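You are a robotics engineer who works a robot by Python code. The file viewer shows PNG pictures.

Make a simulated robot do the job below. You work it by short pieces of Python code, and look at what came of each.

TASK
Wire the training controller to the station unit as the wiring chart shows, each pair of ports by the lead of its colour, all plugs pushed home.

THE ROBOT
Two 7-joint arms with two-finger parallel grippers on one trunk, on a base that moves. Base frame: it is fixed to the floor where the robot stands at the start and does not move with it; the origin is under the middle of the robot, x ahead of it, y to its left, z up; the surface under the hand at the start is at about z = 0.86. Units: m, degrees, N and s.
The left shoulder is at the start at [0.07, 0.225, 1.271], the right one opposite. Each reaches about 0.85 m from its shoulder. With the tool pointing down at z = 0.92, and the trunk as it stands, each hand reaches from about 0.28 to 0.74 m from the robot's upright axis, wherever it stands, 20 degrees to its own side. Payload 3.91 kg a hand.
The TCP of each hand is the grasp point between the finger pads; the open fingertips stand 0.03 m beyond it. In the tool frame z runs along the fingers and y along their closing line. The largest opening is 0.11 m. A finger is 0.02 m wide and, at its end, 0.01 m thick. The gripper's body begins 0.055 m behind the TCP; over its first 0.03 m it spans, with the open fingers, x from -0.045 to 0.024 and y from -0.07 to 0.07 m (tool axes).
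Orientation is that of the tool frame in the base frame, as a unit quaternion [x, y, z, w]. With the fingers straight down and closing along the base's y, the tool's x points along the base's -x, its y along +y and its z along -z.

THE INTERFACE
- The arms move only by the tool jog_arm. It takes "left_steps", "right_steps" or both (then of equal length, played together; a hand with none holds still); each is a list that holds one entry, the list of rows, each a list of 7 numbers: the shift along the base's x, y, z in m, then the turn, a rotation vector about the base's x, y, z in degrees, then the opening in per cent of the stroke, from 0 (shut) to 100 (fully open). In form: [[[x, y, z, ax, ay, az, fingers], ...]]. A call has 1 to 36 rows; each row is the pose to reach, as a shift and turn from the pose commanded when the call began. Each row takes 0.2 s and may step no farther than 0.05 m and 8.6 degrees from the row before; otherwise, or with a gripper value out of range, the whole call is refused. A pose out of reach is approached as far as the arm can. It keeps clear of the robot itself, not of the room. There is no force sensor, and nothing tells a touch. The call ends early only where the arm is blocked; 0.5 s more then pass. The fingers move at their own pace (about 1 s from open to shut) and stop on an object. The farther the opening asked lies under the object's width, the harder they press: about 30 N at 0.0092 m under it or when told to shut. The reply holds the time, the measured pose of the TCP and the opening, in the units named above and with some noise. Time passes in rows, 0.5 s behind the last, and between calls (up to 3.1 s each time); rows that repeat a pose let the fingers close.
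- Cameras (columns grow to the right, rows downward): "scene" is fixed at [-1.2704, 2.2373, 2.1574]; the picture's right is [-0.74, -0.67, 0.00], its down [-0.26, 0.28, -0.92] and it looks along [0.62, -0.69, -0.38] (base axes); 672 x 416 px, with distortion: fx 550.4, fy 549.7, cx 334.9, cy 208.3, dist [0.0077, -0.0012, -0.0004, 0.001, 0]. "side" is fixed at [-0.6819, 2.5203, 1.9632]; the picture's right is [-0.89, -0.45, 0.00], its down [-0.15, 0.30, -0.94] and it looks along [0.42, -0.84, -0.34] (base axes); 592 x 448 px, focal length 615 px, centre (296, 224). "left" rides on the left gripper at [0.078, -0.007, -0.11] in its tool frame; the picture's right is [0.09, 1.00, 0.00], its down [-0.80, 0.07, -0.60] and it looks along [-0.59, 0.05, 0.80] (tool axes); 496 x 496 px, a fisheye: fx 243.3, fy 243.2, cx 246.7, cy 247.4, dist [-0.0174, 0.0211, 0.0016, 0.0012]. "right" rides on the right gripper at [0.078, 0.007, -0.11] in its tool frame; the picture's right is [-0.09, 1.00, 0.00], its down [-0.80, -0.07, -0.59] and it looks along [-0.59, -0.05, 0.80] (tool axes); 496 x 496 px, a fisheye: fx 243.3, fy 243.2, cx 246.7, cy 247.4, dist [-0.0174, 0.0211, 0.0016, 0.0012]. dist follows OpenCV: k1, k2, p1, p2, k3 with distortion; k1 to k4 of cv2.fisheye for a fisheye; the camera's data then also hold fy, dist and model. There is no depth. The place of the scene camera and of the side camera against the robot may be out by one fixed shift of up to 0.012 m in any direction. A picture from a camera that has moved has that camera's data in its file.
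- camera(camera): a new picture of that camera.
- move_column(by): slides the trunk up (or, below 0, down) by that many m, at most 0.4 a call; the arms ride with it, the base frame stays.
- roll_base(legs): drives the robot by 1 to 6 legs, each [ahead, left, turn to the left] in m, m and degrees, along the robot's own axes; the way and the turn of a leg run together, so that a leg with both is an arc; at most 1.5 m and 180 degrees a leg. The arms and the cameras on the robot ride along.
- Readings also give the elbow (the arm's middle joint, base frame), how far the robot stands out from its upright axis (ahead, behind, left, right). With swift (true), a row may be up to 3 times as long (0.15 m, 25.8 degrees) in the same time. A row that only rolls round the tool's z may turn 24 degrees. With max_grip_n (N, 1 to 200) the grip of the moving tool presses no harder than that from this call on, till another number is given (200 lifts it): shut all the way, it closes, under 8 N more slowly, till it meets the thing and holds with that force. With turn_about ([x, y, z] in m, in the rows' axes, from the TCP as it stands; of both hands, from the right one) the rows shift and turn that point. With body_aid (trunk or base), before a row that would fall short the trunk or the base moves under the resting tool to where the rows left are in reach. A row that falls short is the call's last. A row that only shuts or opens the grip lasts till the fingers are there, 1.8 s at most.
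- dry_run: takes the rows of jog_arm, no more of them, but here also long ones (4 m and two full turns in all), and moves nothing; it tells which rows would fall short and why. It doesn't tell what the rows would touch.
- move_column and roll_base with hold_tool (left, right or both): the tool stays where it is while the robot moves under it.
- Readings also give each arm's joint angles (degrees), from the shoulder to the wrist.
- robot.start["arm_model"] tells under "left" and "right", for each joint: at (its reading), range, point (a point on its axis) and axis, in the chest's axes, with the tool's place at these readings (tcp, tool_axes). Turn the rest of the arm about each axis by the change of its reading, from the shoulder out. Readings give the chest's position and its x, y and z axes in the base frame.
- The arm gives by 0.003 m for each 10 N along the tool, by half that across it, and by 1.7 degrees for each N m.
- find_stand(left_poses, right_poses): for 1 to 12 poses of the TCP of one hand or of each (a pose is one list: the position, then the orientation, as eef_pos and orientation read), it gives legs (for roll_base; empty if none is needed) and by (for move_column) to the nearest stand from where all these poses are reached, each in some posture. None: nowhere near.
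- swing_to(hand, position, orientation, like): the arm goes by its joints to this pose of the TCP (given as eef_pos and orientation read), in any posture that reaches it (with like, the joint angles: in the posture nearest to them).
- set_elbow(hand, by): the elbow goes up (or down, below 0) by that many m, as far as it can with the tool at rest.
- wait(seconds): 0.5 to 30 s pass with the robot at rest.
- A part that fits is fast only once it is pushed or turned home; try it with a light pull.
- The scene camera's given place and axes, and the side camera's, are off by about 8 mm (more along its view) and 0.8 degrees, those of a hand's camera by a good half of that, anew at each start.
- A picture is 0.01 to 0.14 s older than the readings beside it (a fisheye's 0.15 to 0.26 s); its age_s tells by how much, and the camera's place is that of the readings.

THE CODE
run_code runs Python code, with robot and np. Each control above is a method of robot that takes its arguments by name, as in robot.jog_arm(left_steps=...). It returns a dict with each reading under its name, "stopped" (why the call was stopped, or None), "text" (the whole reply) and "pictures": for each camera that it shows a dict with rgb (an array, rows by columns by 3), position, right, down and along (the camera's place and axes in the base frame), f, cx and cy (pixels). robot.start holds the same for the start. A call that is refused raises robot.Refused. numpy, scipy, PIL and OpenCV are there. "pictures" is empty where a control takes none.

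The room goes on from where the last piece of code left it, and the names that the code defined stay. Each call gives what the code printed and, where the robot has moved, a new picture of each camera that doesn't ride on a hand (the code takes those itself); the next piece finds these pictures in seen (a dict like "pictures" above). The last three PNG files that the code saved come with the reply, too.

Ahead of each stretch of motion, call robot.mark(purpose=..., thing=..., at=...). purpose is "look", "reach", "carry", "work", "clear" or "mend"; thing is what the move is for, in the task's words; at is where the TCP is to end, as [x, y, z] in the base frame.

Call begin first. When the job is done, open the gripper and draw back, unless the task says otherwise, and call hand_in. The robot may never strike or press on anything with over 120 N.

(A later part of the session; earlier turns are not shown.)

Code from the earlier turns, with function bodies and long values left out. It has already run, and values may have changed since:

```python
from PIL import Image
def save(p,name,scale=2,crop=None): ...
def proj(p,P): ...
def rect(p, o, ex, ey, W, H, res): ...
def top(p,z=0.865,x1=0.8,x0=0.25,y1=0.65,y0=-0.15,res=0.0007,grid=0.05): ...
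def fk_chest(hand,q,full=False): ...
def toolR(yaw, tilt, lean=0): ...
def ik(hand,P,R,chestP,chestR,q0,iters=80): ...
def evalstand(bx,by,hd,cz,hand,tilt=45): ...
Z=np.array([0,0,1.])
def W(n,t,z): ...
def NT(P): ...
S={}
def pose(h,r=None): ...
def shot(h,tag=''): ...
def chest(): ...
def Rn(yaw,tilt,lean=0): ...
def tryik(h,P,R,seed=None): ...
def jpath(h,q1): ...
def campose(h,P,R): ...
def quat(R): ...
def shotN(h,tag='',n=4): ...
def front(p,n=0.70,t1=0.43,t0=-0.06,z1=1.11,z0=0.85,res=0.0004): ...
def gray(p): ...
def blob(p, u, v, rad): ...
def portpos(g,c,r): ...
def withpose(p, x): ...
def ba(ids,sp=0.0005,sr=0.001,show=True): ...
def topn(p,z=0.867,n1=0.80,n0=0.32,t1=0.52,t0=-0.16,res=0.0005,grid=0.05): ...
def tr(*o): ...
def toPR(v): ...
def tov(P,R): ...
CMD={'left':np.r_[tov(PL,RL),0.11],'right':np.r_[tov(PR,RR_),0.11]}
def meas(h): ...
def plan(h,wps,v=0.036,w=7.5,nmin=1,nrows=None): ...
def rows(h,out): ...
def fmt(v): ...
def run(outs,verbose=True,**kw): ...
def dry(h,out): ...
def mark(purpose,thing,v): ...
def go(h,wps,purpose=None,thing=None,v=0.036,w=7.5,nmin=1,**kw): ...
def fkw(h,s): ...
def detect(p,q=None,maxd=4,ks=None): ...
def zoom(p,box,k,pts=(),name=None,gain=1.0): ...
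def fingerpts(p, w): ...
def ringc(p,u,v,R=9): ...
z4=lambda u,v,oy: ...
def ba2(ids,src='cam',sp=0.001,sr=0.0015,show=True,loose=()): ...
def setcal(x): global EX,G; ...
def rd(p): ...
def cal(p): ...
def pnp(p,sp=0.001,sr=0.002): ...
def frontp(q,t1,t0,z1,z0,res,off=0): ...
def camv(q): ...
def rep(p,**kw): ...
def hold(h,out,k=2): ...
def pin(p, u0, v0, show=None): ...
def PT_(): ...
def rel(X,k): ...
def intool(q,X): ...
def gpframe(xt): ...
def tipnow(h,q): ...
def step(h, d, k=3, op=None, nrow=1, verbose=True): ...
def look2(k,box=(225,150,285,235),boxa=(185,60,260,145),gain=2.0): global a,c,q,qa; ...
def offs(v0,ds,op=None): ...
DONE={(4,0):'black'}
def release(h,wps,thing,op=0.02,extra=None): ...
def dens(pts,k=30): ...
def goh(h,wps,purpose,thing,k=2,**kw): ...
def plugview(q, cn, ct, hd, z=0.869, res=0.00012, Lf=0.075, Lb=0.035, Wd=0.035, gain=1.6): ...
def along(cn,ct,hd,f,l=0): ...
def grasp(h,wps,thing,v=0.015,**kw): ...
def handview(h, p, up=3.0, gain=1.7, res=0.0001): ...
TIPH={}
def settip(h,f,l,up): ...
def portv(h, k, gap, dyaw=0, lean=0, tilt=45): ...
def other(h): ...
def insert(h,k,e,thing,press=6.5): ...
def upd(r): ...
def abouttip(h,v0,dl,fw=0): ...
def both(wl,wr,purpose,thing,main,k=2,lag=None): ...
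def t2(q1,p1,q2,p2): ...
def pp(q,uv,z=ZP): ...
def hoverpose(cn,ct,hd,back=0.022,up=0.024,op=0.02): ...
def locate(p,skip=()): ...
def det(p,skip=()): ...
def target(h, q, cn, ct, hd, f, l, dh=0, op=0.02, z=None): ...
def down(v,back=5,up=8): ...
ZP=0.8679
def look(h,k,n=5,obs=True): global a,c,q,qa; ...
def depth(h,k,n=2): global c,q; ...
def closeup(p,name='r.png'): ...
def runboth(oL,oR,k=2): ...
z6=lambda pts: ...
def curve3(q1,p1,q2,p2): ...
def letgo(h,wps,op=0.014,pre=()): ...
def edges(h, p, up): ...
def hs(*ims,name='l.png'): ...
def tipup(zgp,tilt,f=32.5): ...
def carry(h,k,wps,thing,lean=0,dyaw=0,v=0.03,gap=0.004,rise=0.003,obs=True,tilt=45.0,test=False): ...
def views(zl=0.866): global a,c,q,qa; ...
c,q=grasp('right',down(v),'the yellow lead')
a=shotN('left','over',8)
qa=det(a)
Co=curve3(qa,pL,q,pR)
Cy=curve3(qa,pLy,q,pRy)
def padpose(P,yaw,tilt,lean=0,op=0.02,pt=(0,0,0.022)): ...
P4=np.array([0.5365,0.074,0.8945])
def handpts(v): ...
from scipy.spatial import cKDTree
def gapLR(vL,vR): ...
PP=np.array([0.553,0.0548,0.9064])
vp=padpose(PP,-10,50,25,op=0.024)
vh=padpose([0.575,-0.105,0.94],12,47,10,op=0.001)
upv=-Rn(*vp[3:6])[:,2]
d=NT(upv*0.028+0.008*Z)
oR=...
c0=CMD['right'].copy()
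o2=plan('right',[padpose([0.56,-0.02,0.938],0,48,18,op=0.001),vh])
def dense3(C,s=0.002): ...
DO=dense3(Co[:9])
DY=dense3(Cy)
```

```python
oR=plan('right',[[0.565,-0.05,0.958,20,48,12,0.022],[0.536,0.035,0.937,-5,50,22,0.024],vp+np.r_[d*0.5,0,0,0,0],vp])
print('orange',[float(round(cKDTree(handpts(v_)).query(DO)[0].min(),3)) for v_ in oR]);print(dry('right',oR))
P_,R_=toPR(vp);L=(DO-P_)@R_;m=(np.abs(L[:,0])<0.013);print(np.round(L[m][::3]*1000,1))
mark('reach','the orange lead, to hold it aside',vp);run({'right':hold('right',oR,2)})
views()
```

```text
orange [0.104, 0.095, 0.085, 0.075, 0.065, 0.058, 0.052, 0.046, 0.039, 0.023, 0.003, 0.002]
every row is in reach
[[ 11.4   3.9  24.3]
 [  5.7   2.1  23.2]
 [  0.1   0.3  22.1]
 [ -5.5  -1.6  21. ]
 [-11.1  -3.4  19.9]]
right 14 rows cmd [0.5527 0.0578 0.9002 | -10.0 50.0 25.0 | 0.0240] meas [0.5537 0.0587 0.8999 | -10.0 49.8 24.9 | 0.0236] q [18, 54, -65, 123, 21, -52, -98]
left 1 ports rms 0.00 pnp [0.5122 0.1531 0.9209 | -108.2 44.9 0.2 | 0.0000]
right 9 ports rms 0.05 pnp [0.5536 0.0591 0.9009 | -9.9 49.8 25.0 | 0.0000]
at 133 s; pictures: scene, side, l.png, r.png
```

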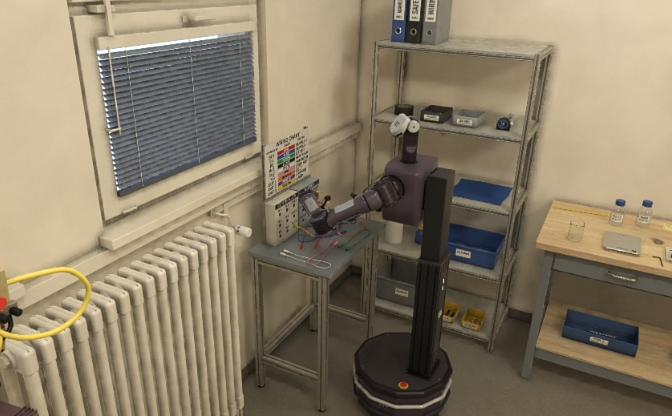

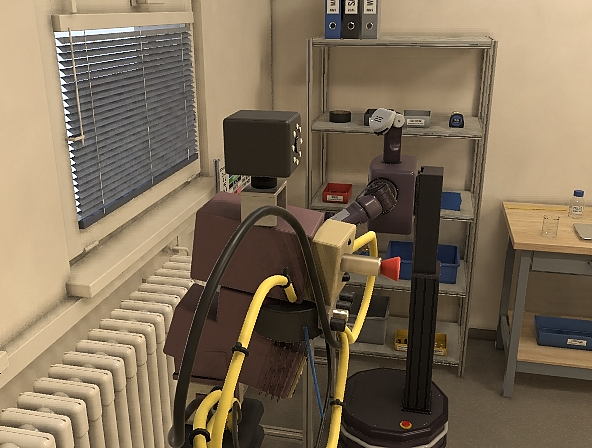

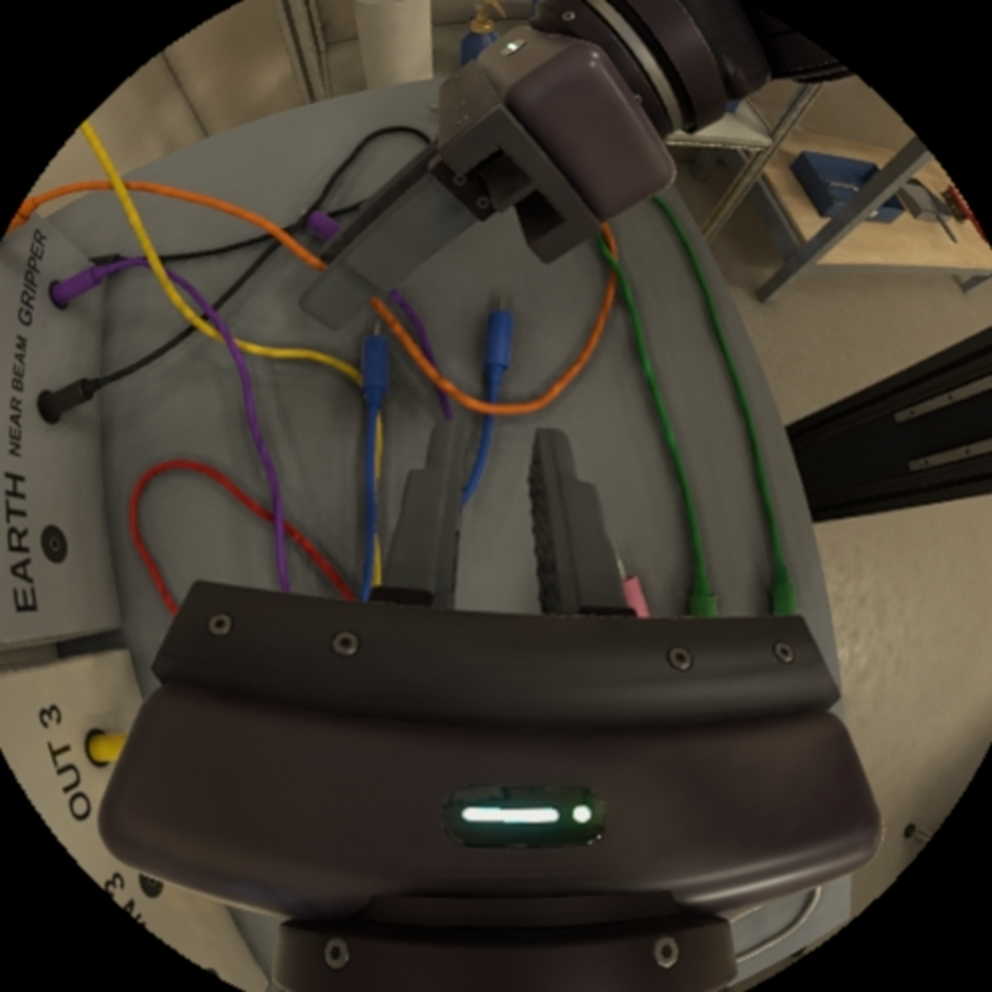

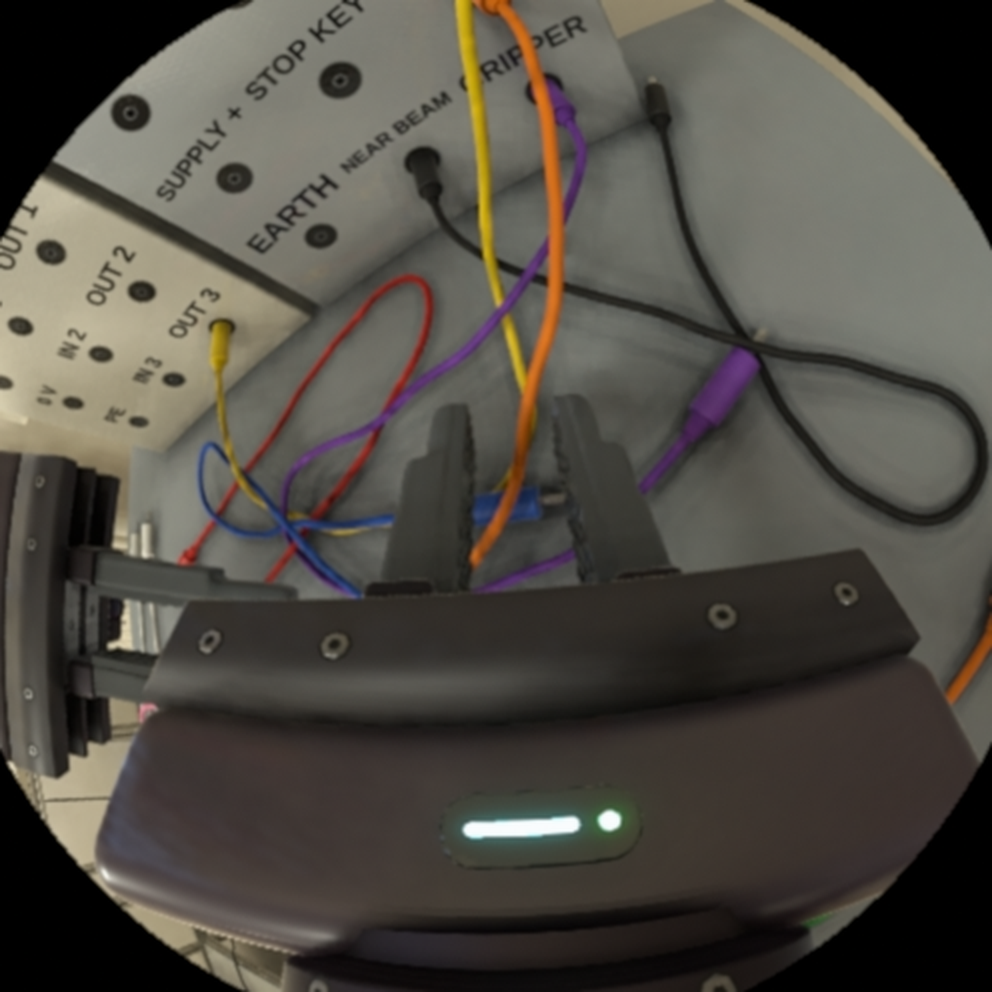

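```python
vh=padpose([0.58,-0.09,0.94],28,48,8,op=0.001)
print('purple gap',gapLR([0.56,-0.008,0.866,-60,45,0,0.02],vh))
cl=vp.copy();cl[6]=0.001
c0=CMD['right'].copy();CMD['right']=cl.copy();o2=plan('right',[padpose([0.556,0.025,0.94],-2,49,21,op=0.001),padpose([0.566,-0.04,0.95],14,48,14,op=0.001),vh],v=0.026);CMD['right']=c0
print(len(o2),dry('right',np.vstack([[cl],o2]))[:200])
run({'right':np.array([cl])})
mark('carry','the orange lead, held aside',vh);run({'right':hold('right',o2,2)})
views()
```

```text
purple gap 0.048366154851034696
9 every row is in reach
right 1 rows cmd [0.5527 0.0578 0.9002 | -10.0 50.0 25.0 | 0.0010] meas [0.5540 0.0588 0.9009 | -10.0 49.8 24.9 | 0.0026] q [18, 54, -65, 123, 21, -52, -98]
right 11 rows cmd [0.5786 -0.0897 0.9332 | 28.0 48.0 8.0 | 0.0010] meas [0.5791 -0.0892 0.9341 | 27.8 47.9 7.9 | 0.0026] q [23, 84, -48, 114, -22, -3, -97]
left 1 ports rms 0.00 pnp [0.5123 0.1527 0.9208 | -108.2 44.9 0.2 | 0.0000]
right 6 ports rms 0.05 pnp [0.5785 -0.0907 0.9340 | 27.9 48.0 8.1 | 0.0000]
at 136 s; pictures: scene, side, l.png, r.png
```

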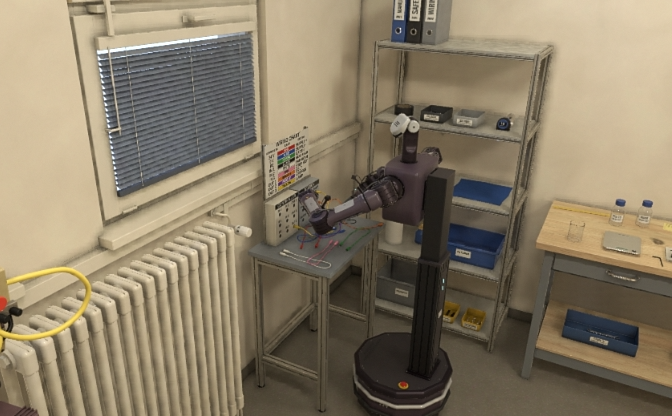

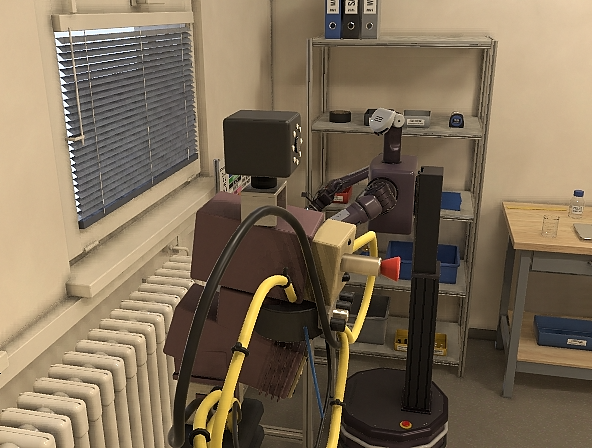

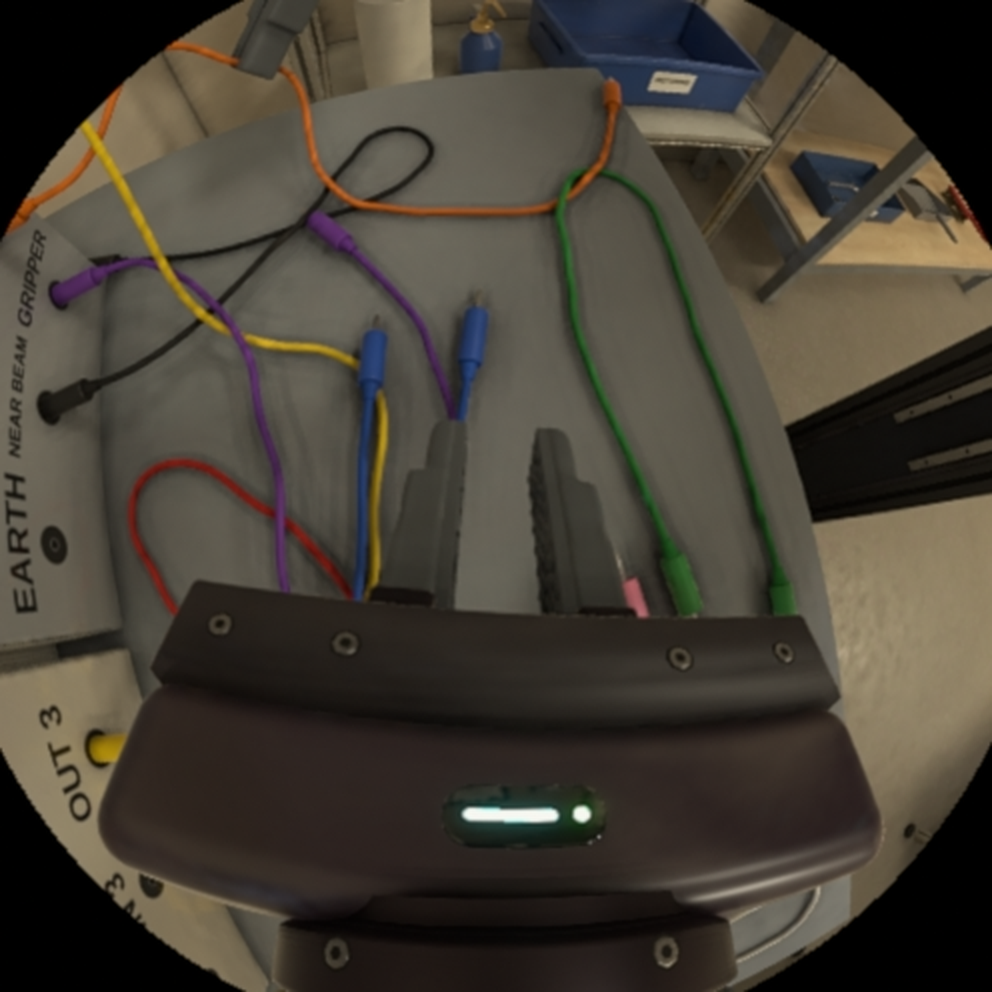

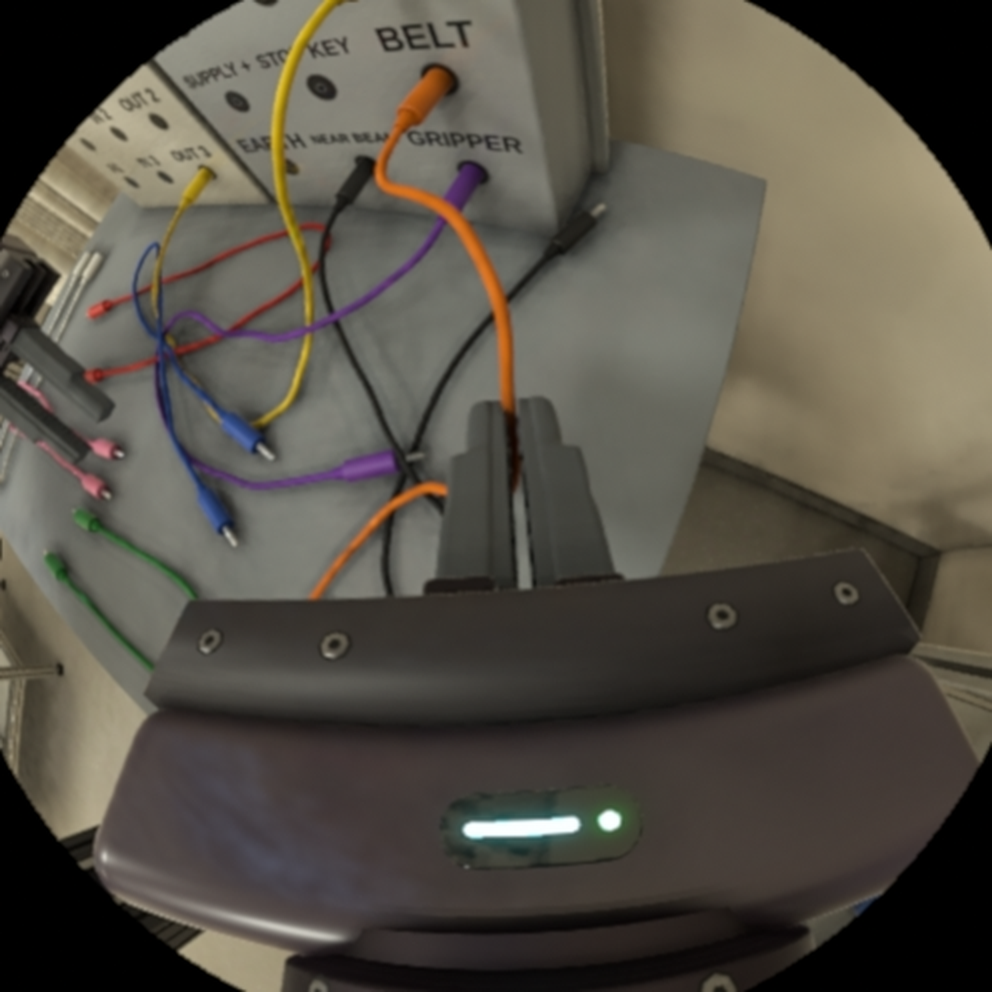

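```python
A=topn(qa,n1=0.66,n0=0.30,t1=0.26,t0=-0.17,res=0.0005);Image.fromarray(np.clip(A*1.7,0,255).astype(np.uint8)).save('l.png')
print('blueA tip',t2(qa,(479,292),q,(236,546)),'rear',t2(qa,(471,364),q,(210,502)),pp(qa,(479,292)),pp(qa,(471,364)))
print('orangeB',pp(qa,(612,80)),pp(qa,(612,108)))
print('elbow',NT(S['right_elbow']))
hs(plugview(qa,0.499,0.078,-103,z=ZP,Lf=0.05),zoom(a,(280,25,330,100),10,gain=1.6),name='r.png')
```

```text
blueA tip (array([0.49  , 0.0524, 0.8667]), np.float64(1.4)) rear (array([0.5027, 0.089 , 0.8629]), np.float64(1.6)) [0.4921266  0.05414378 0.869     ] [0.50512876 0.09182881 0.869     ]
orangeB [ 0.348597   -0.12515747  0.869     ] [ 0.36403179 -0.0879813   0.869     ]
elbow [ 0.16334771 -0.33611978  1.2283    ]
at 136 s; pictures: l.png, r.png
```

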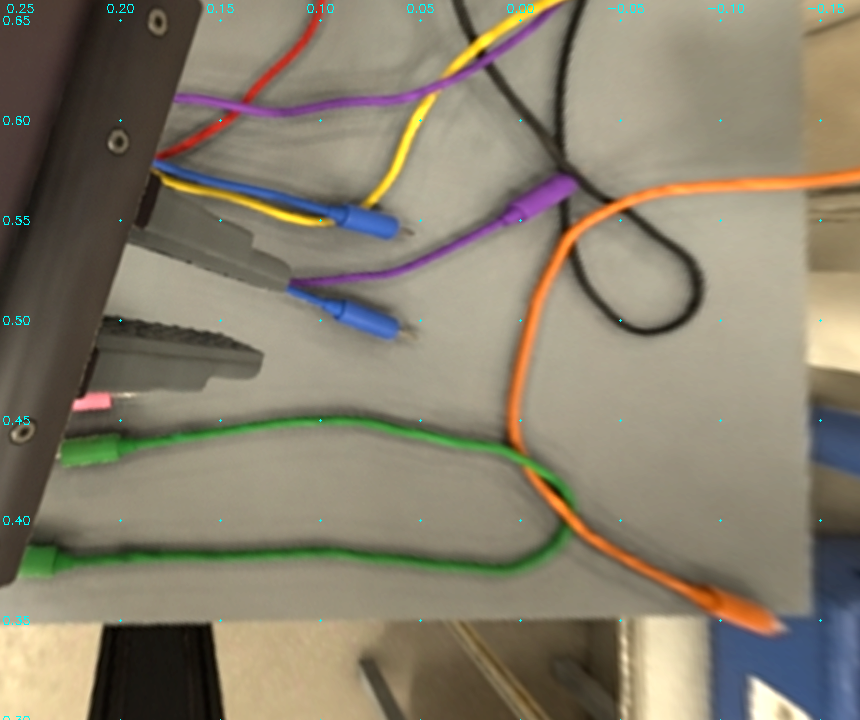

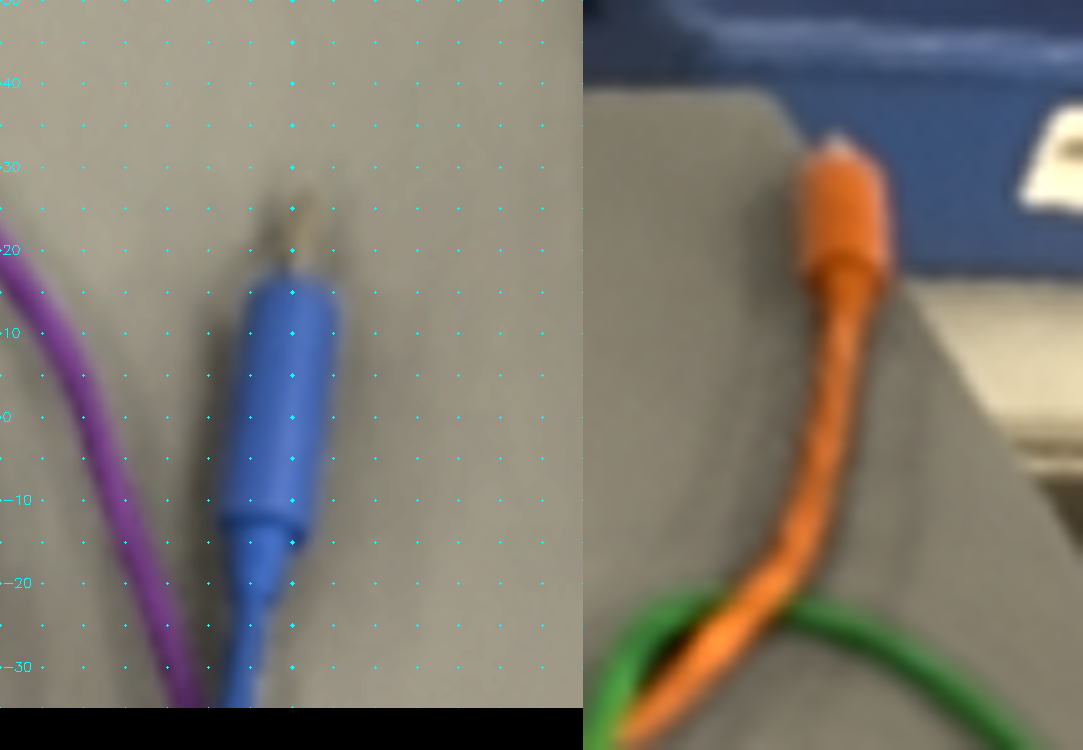

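```python
v=target('left',qa,0.499,0.078,-103,29.3,2.2,-6,op=0.016,z=0.8655);print(fmt(v))
wps=down(v,back=6,up=10);o=plan('left',wps,v=0.02,nmin=4);print(dry('left',o))
a,qa=grasp('left',wps,'the blue lead',v=0.02)
hs(handview('left',a,1.8),name='r.png');save(a,'l.png')
```

```text
[0.5018 0.0827 0.8655 | -109.0 45.0 0.0 | 0.0160]
every row is in reach
left 9 rows cmd [0.5018 0.0827 0.8655 | -109.0 45.0 0.0 | 0.0000] meas [0.5020 0.0806 0.8672 | -109.0 45.0 0.2 | 0.0101] q [56, 18, -74, 76, -63, 7, -153]
left 0 ports rms 0.00 pnp [0.5021 0.0806 0.8673 | -109.0 45.0 0.1 | 0.0000]
at 139 s; pictures: scene, side, r.png, l.png
```

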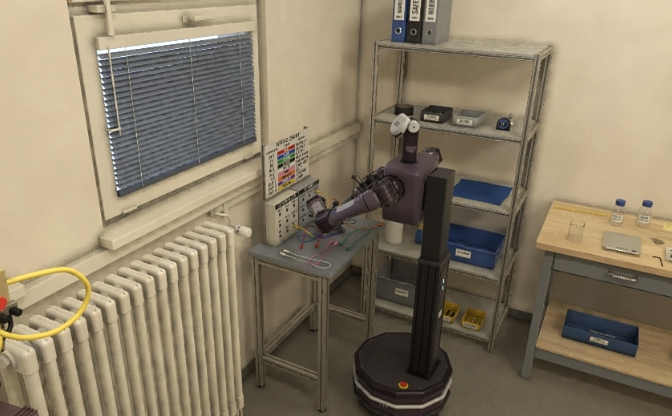

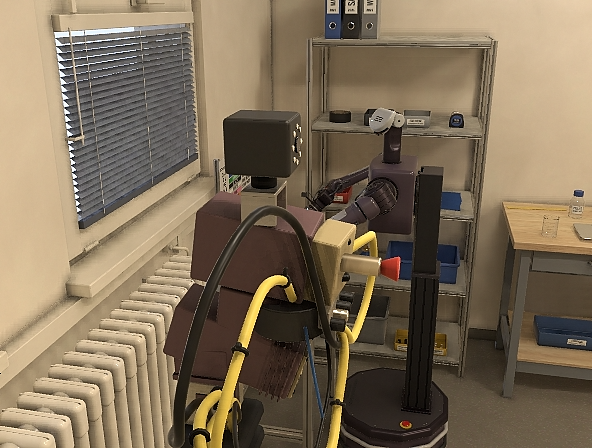

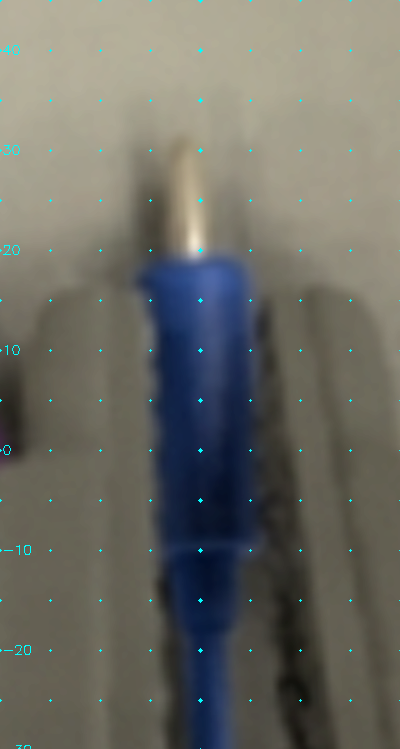

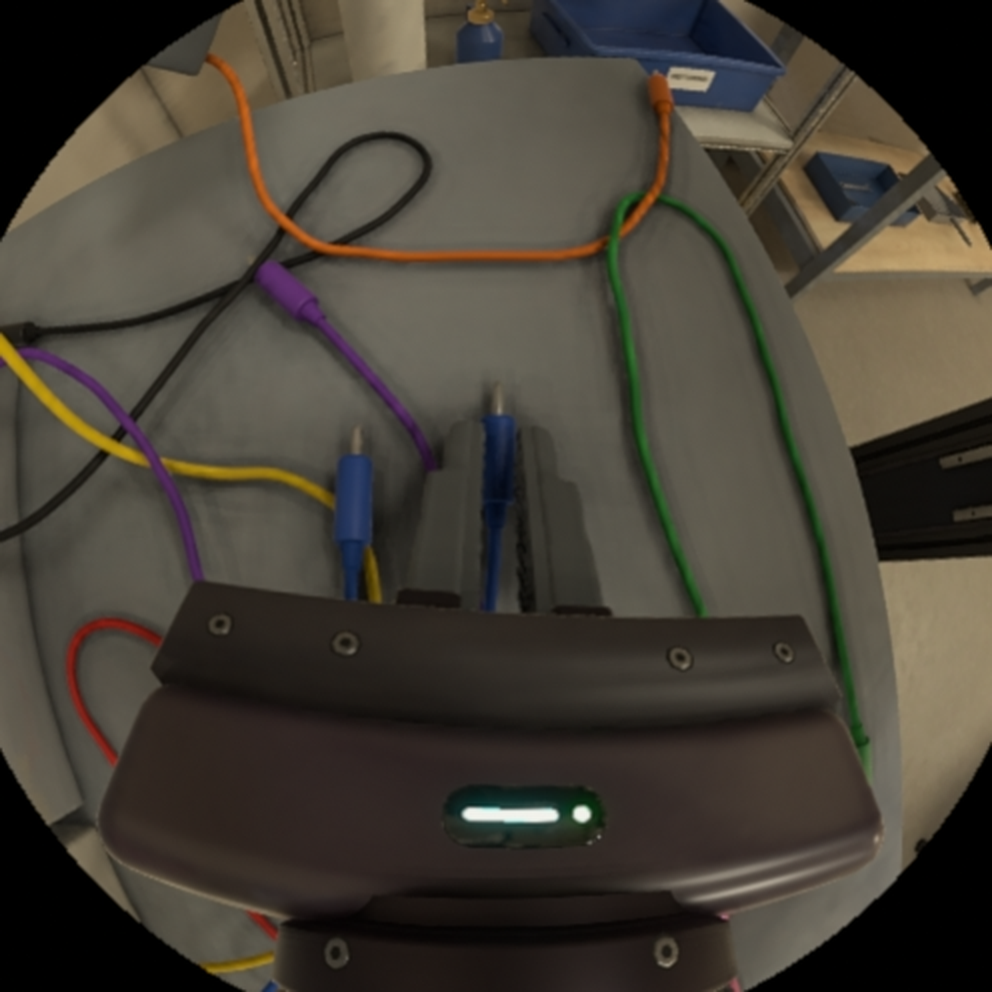

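```python
print(TIPH)
settip('left',31.4,1.2,1.8)
k=(0,1)
e=carry('left',k,[[0.507,0.10,0.905,-106,45,0,0],[0.53,0.18,0.975,-80,45,0,0],[0.565,0.28,1.0,-42,45,0,0],[0.615,0.348,0.985,-10,45,0,0]],'the blue lead',v=0.034)
print(e)
```

```text
{'left': (32.3, 0.2, np.float64(2.9836124036971885)), 'right': (32.8, 0.4, 1.8)}
19 every row is in reach
left 21 rows cmd [0.6751 0.3611 0.9648 | 0.7 45.0 0.0 | 0.0000] meas [0.6773 0.3593 0.9665 | 0.4 44.8 0.2 | 0.0100] q [48, 45, -54, 104, -53, -55, -71]
tip [-2.01 -0.32 -0.2 ] [0.6771 0.3609 0.9648 | 0.5 44.7 0.1 | 0.0000] 8 ports rms 0.08
obs box 0 27 6 ports rms 0.05 1 mm up = px [-3.9 -3.3]
[-2.01 -0.32 -0.2 ]
at 143 s; pictures: scene, side, r.png, l.png
```

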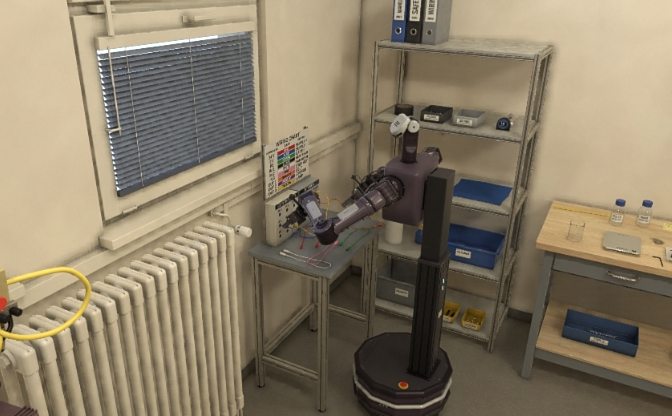

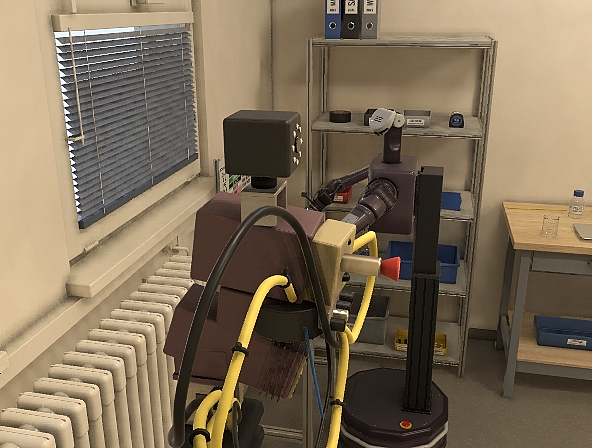

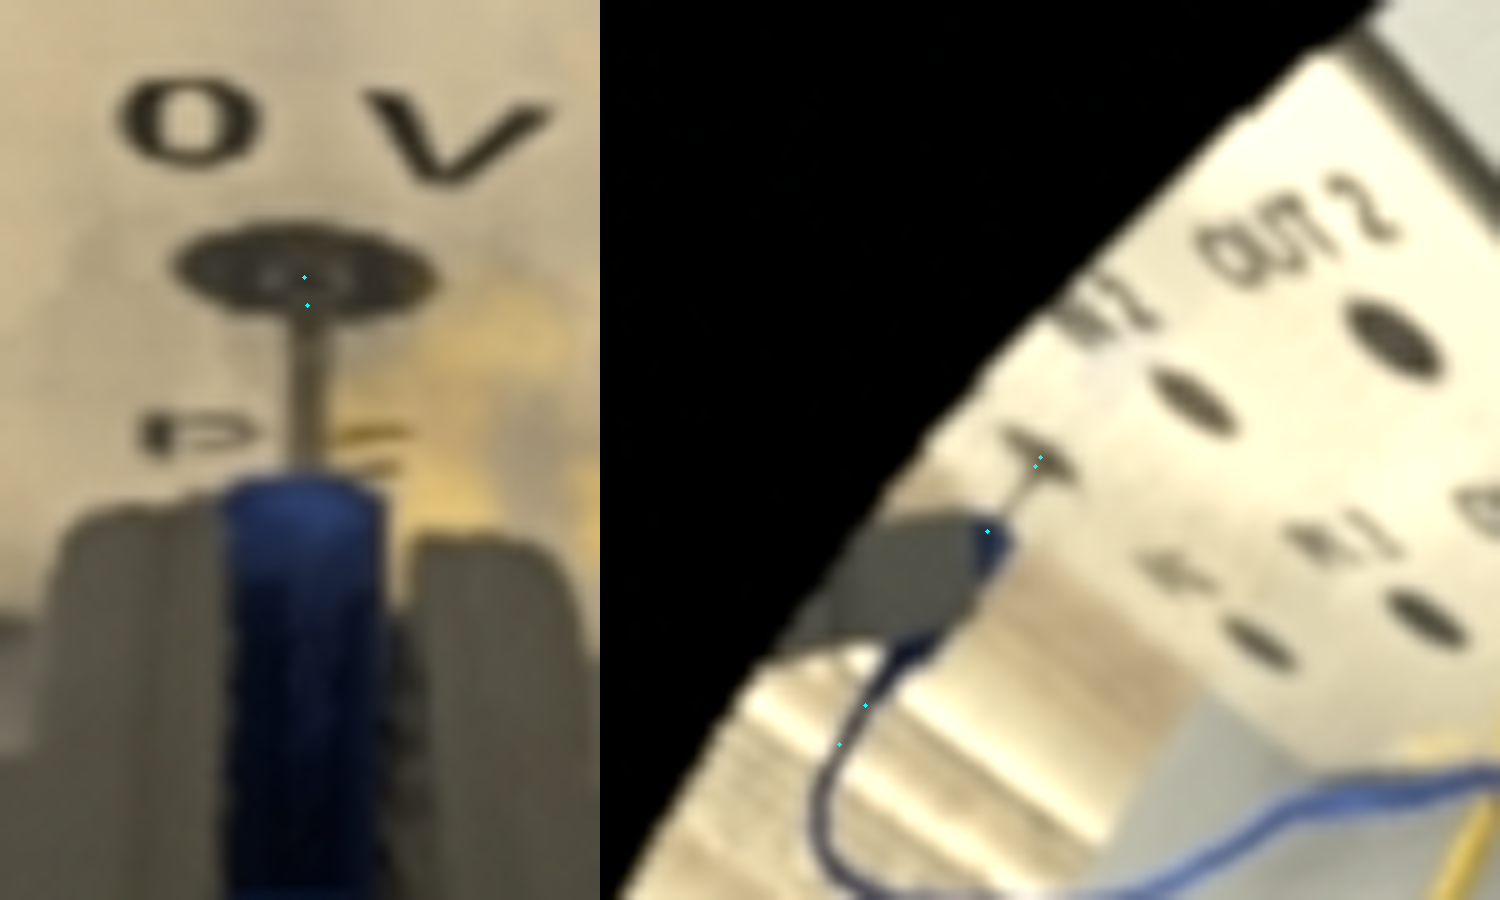

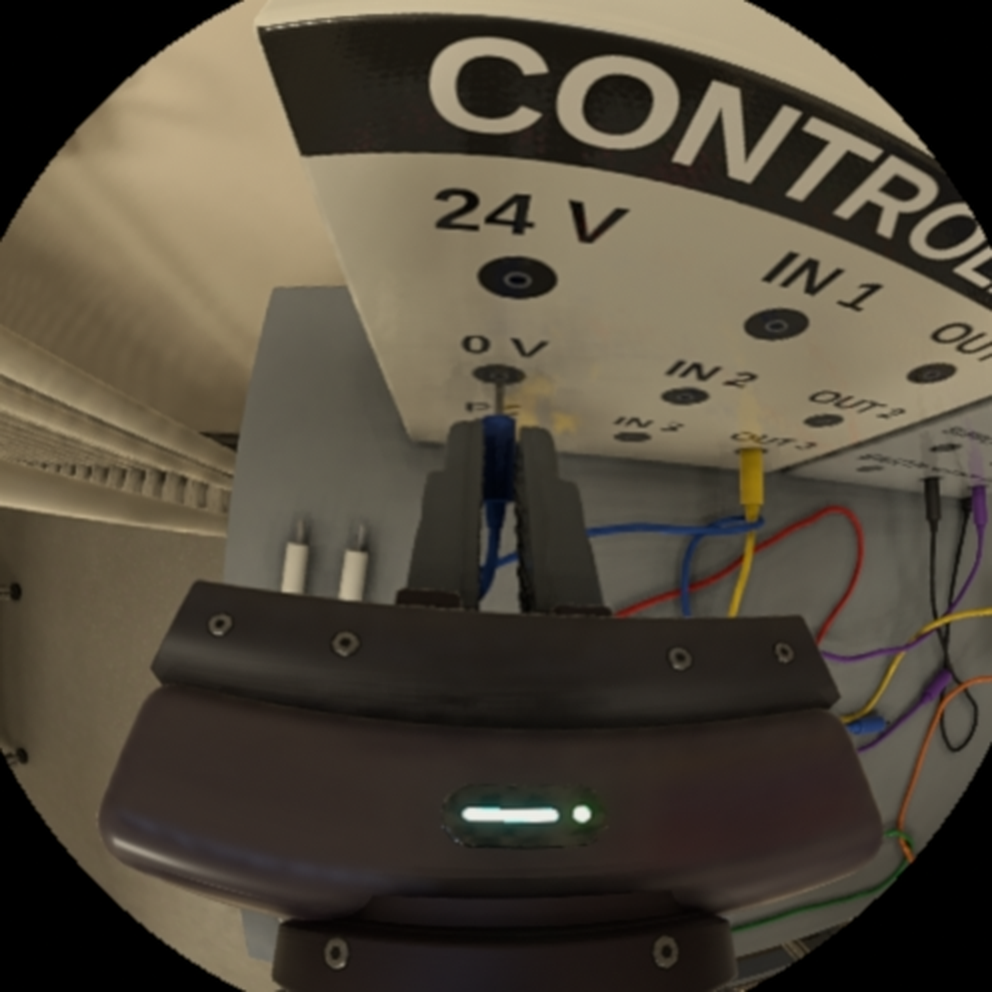

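```python
ok=insert('left',k,e,'the blue lead')
if ok: DONE[k]='blue'
a=shotN('left','in',4);closeup(a,'l.png')
c=shotN('right','over',6);q=det(c);zoom(c,(0,20,200,260),5,name='r.png',gain=1.2)
```

```text
left 5 rows cmd [0.6841 0.3615 0.9650 | 0.7 45.0 0.0 | 0.0000] meas [0.6824 0.3607 0.9663 | 0.4 44.8 0.3 | 0.0100] q [49, 44, -54, 103, -52, -55, -72]
  tip [3.48 0.08 1.03] 8 ports rms 0.13 tilt 44.8
left 5 rows cmd [0.6979 0.3617 0.9650 | 0.7 45.0 0.0 | 0.0000] meas [0.6928 0.3605 0.9660 | 0.4 44.2 0.6 | 0.0100] q [50, 43, -54, 100, -52, -54, -73]
  tip [13.7   0.18  0.74] 7 ports rms 0.08 tilt 44.2
left 3 rows cmd [0.6894 0.3616 0.9650 | 0.7 45.0 0.0 | 0.0000] meas [0.6929 0.3605 0.9656 | 0.5 44.9 0.2 | 0.0104] q [49, 44, -55, 101, -51, -54, -73]
  tip [13.8   0.48  0.75] 6 ports rms 0.07 tilt 44.8
holds
right 6 ports rms 0.04 pnp [0.5807 -0.0891 0.9329 | 27.9 48.0 8.1 | 0.0000]
at 146 s; pictures: scene, side, l.png, r.png
```

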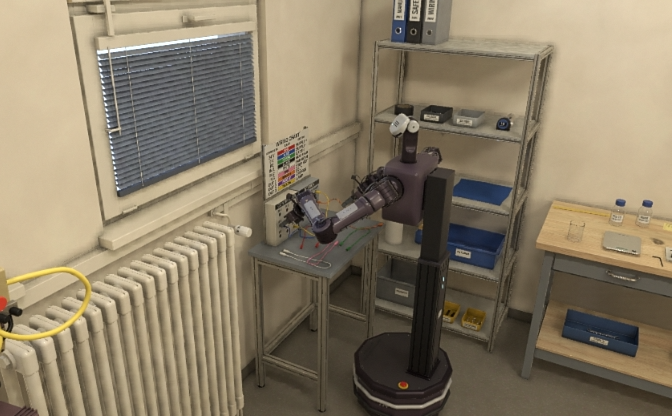

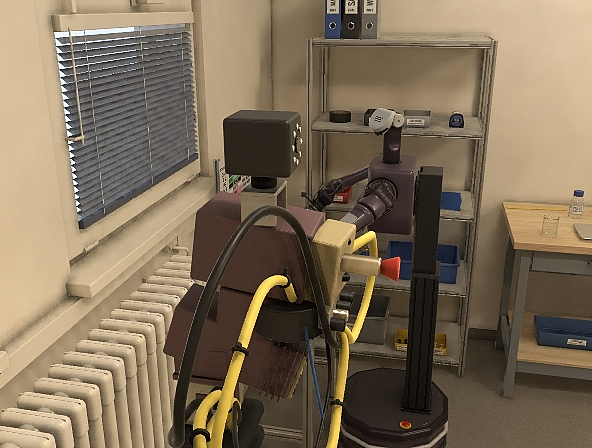

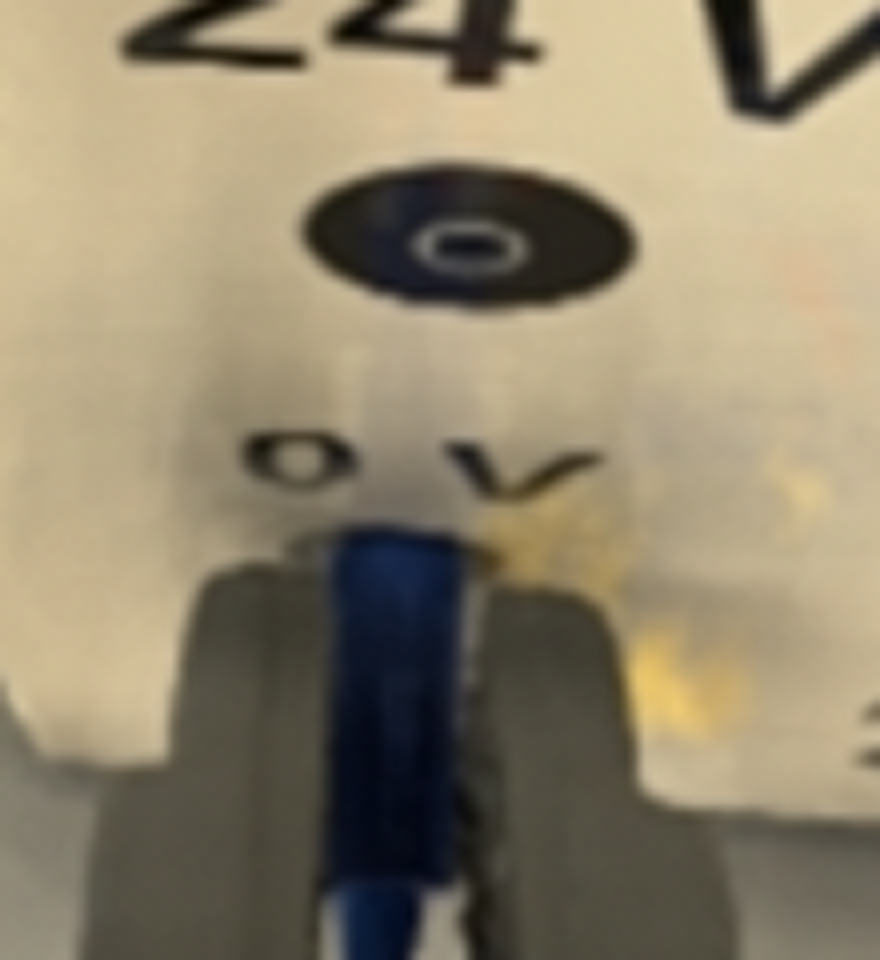

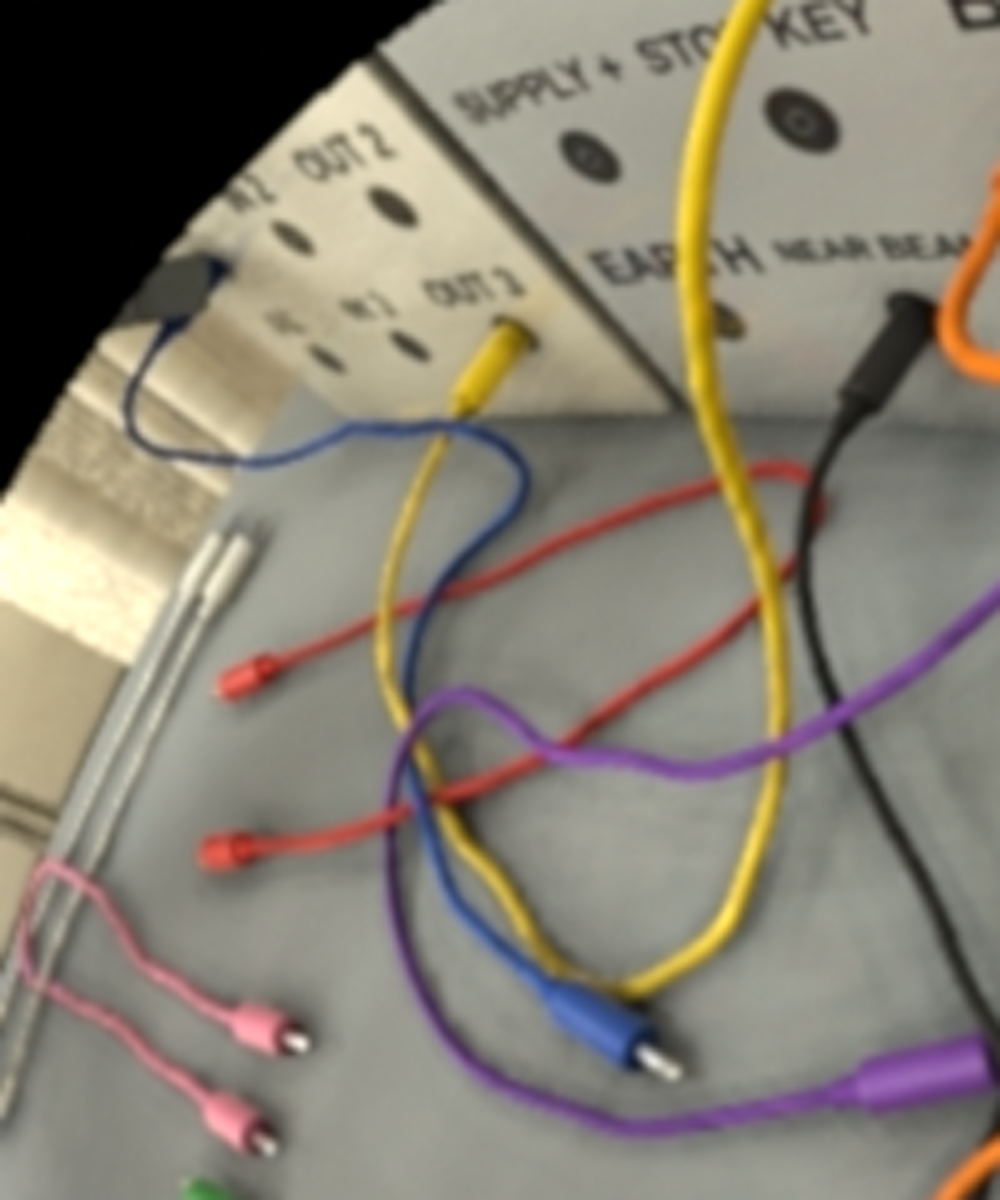

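```python
hv=hoverpose(0.5603,-0.0098,-59,back=0.025,up=0.028,op=0.019)
oL=release('left',[[0.625,0.31,1.0,-14,45,0,0.02],[0.555,0.17,0.985,-42,45,0,0.02],[0.535,0.06,0.935,-57,45,0,0.019],hv],'the blue lead')
print(len(oL),dry('left',oL),[float(round(gapLR(v_,CMD['right']),3)) for v_ in oL[-5:]])
mark('clear','the blue lead',oL[5]);run({'left':oL[:6]})
mark('reach','the purple lead',oL[-1]);run({'left':hold('left',oL[6:],2)})
views()
hs(plugview(qa,0.5603,-0.0098,-59,z=ZP,Lf=0.05),name='p.png')
```

```text
18 every row is in reach [0.139, 0.12, 0.096, 0.08, 0.074]
left 6 rows cmd [0.6385 0.3314 0.9989 | -8.2 45.0 0.0 | 0.0200] meas [0.6400 0.3291 0.9992 | -8.5 44.7 -0.1 | 0.0200] q [48, 46, -50, 113, -63, -52, -66]
left 14 rows cmd [0.5474 0.0116 0.8940 | -59.0 45.0 0.0 | 0.0190] meas [0.5463 0.0097 0.8951 | -59.1 44.8 0.2 | 0.0200] q [48, 14, -73, 91, -37, -36, -115]
left 0 ports rms 0.00 pnp [0.5463 0.0097 0.8951 | -59.1 44.8 0.2 | 0.0000]
right 6 ports rms 0.03 pnp [0.5797 -0.0892 0.9331 | 28.0 48.1 8.1 | 0.0000]
at 151 s; pictures: scene, side, l.png, r.png, p.png
```

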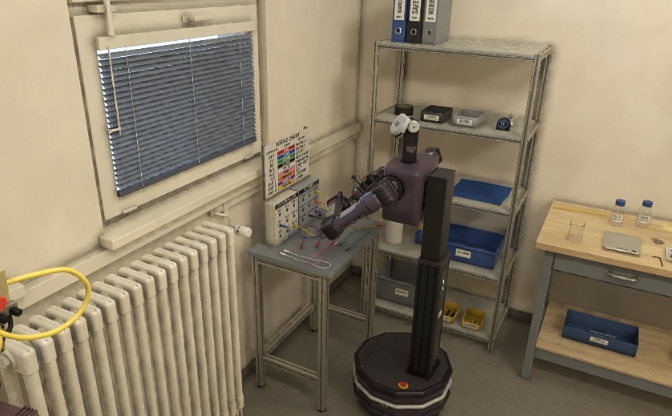

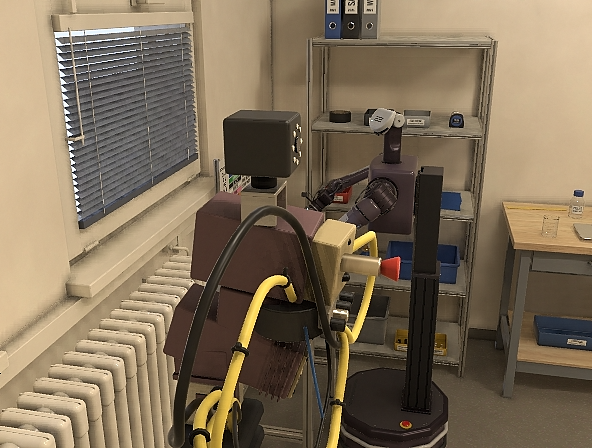

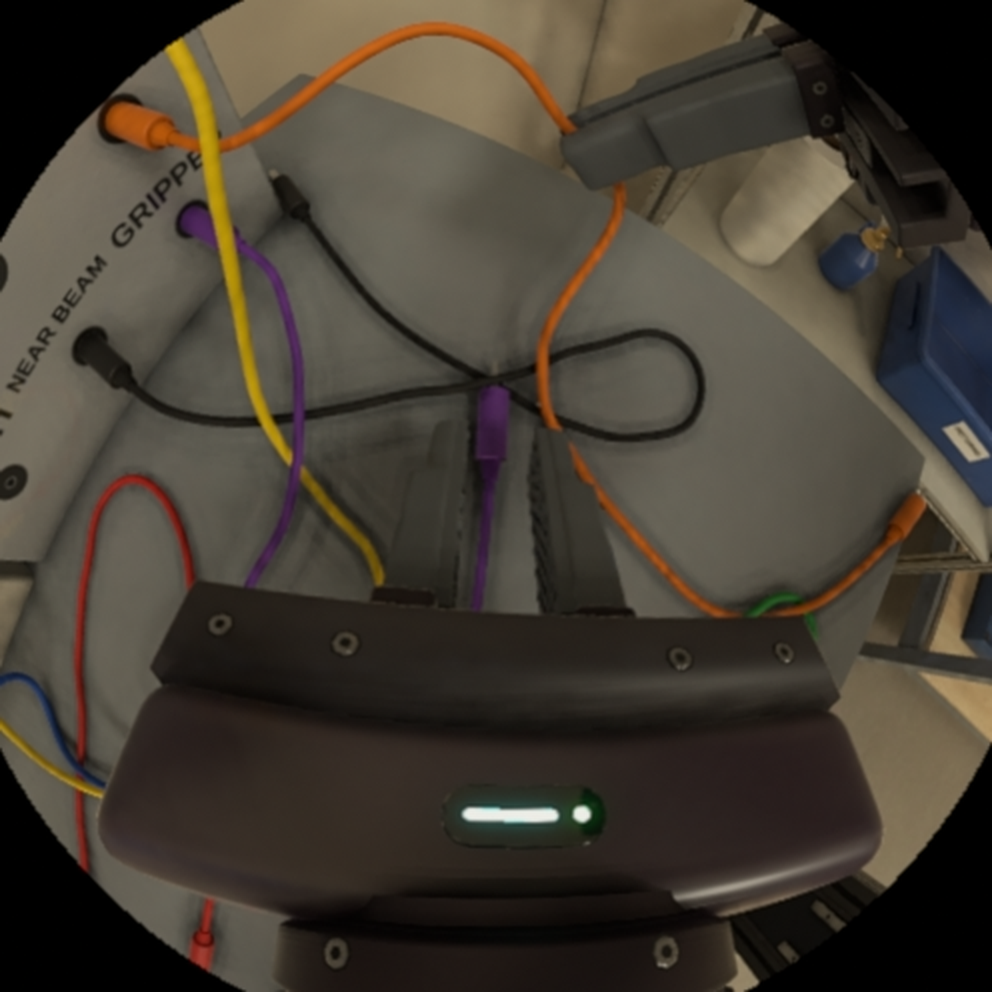

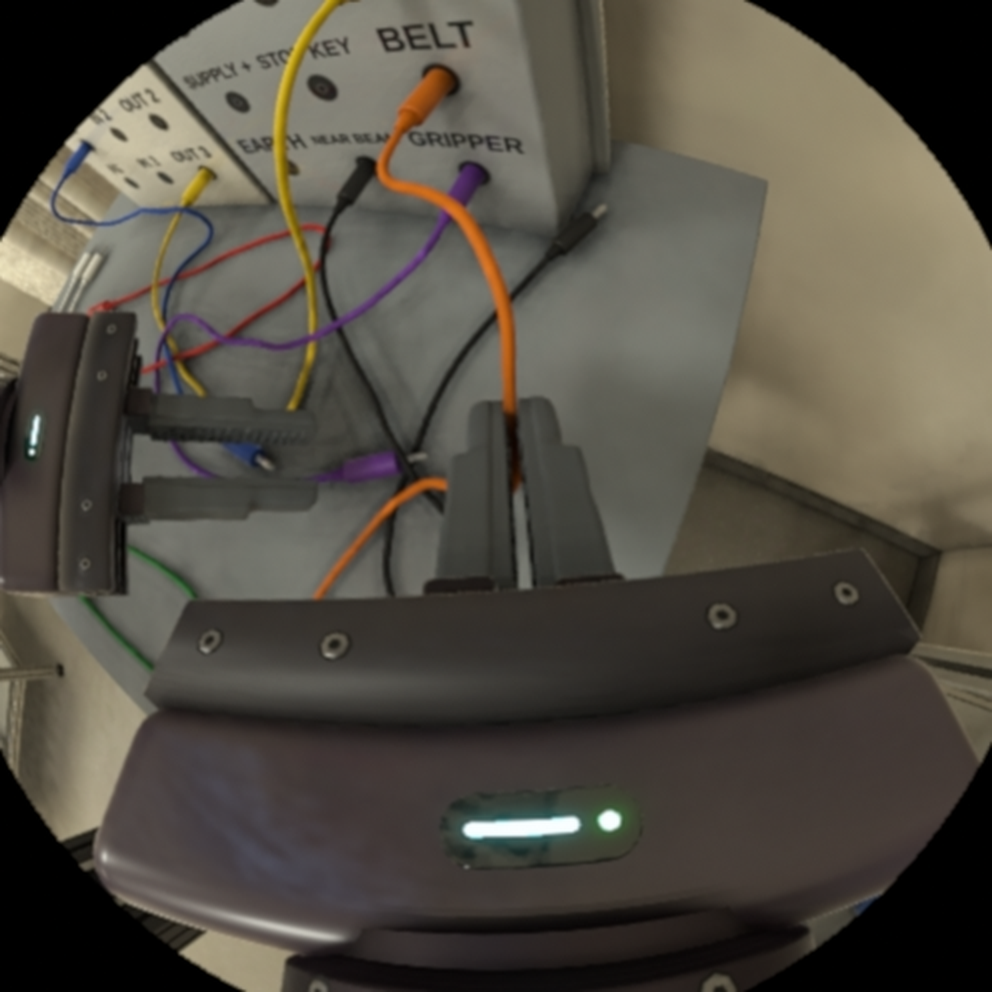

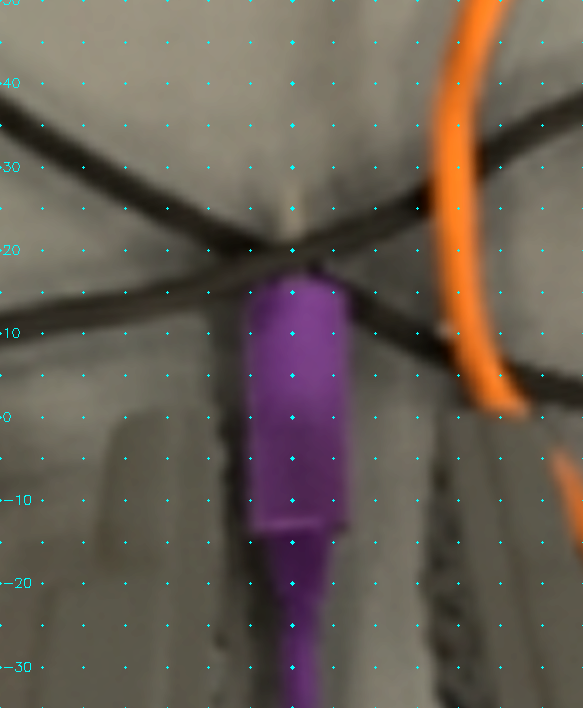

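```python
hd=-59
def axis_pts(cn,ct,hd,fs,l,z): return [W(*along(cn,ct,hd,f,l),z) for f in fs]
pts=proj(q,axis_pts(0.5603,-0.0098,hd,[-22,-13.2,15.5,29],-0.7,ZP))
A=zoom(c,(155,215,225,250),20,pts,gain=1.3)
Image.fromarray(A).save('r.png')
X=axis_pts(0.5603,-0.0098,hd,[0],-0.7,ZP)[0];print(20*(proj(q,X+0.001*Z)-proj(q,X)))
```

```text
[-8.83939688 -4.65678149]
at 151 s; pictures: r.png
```

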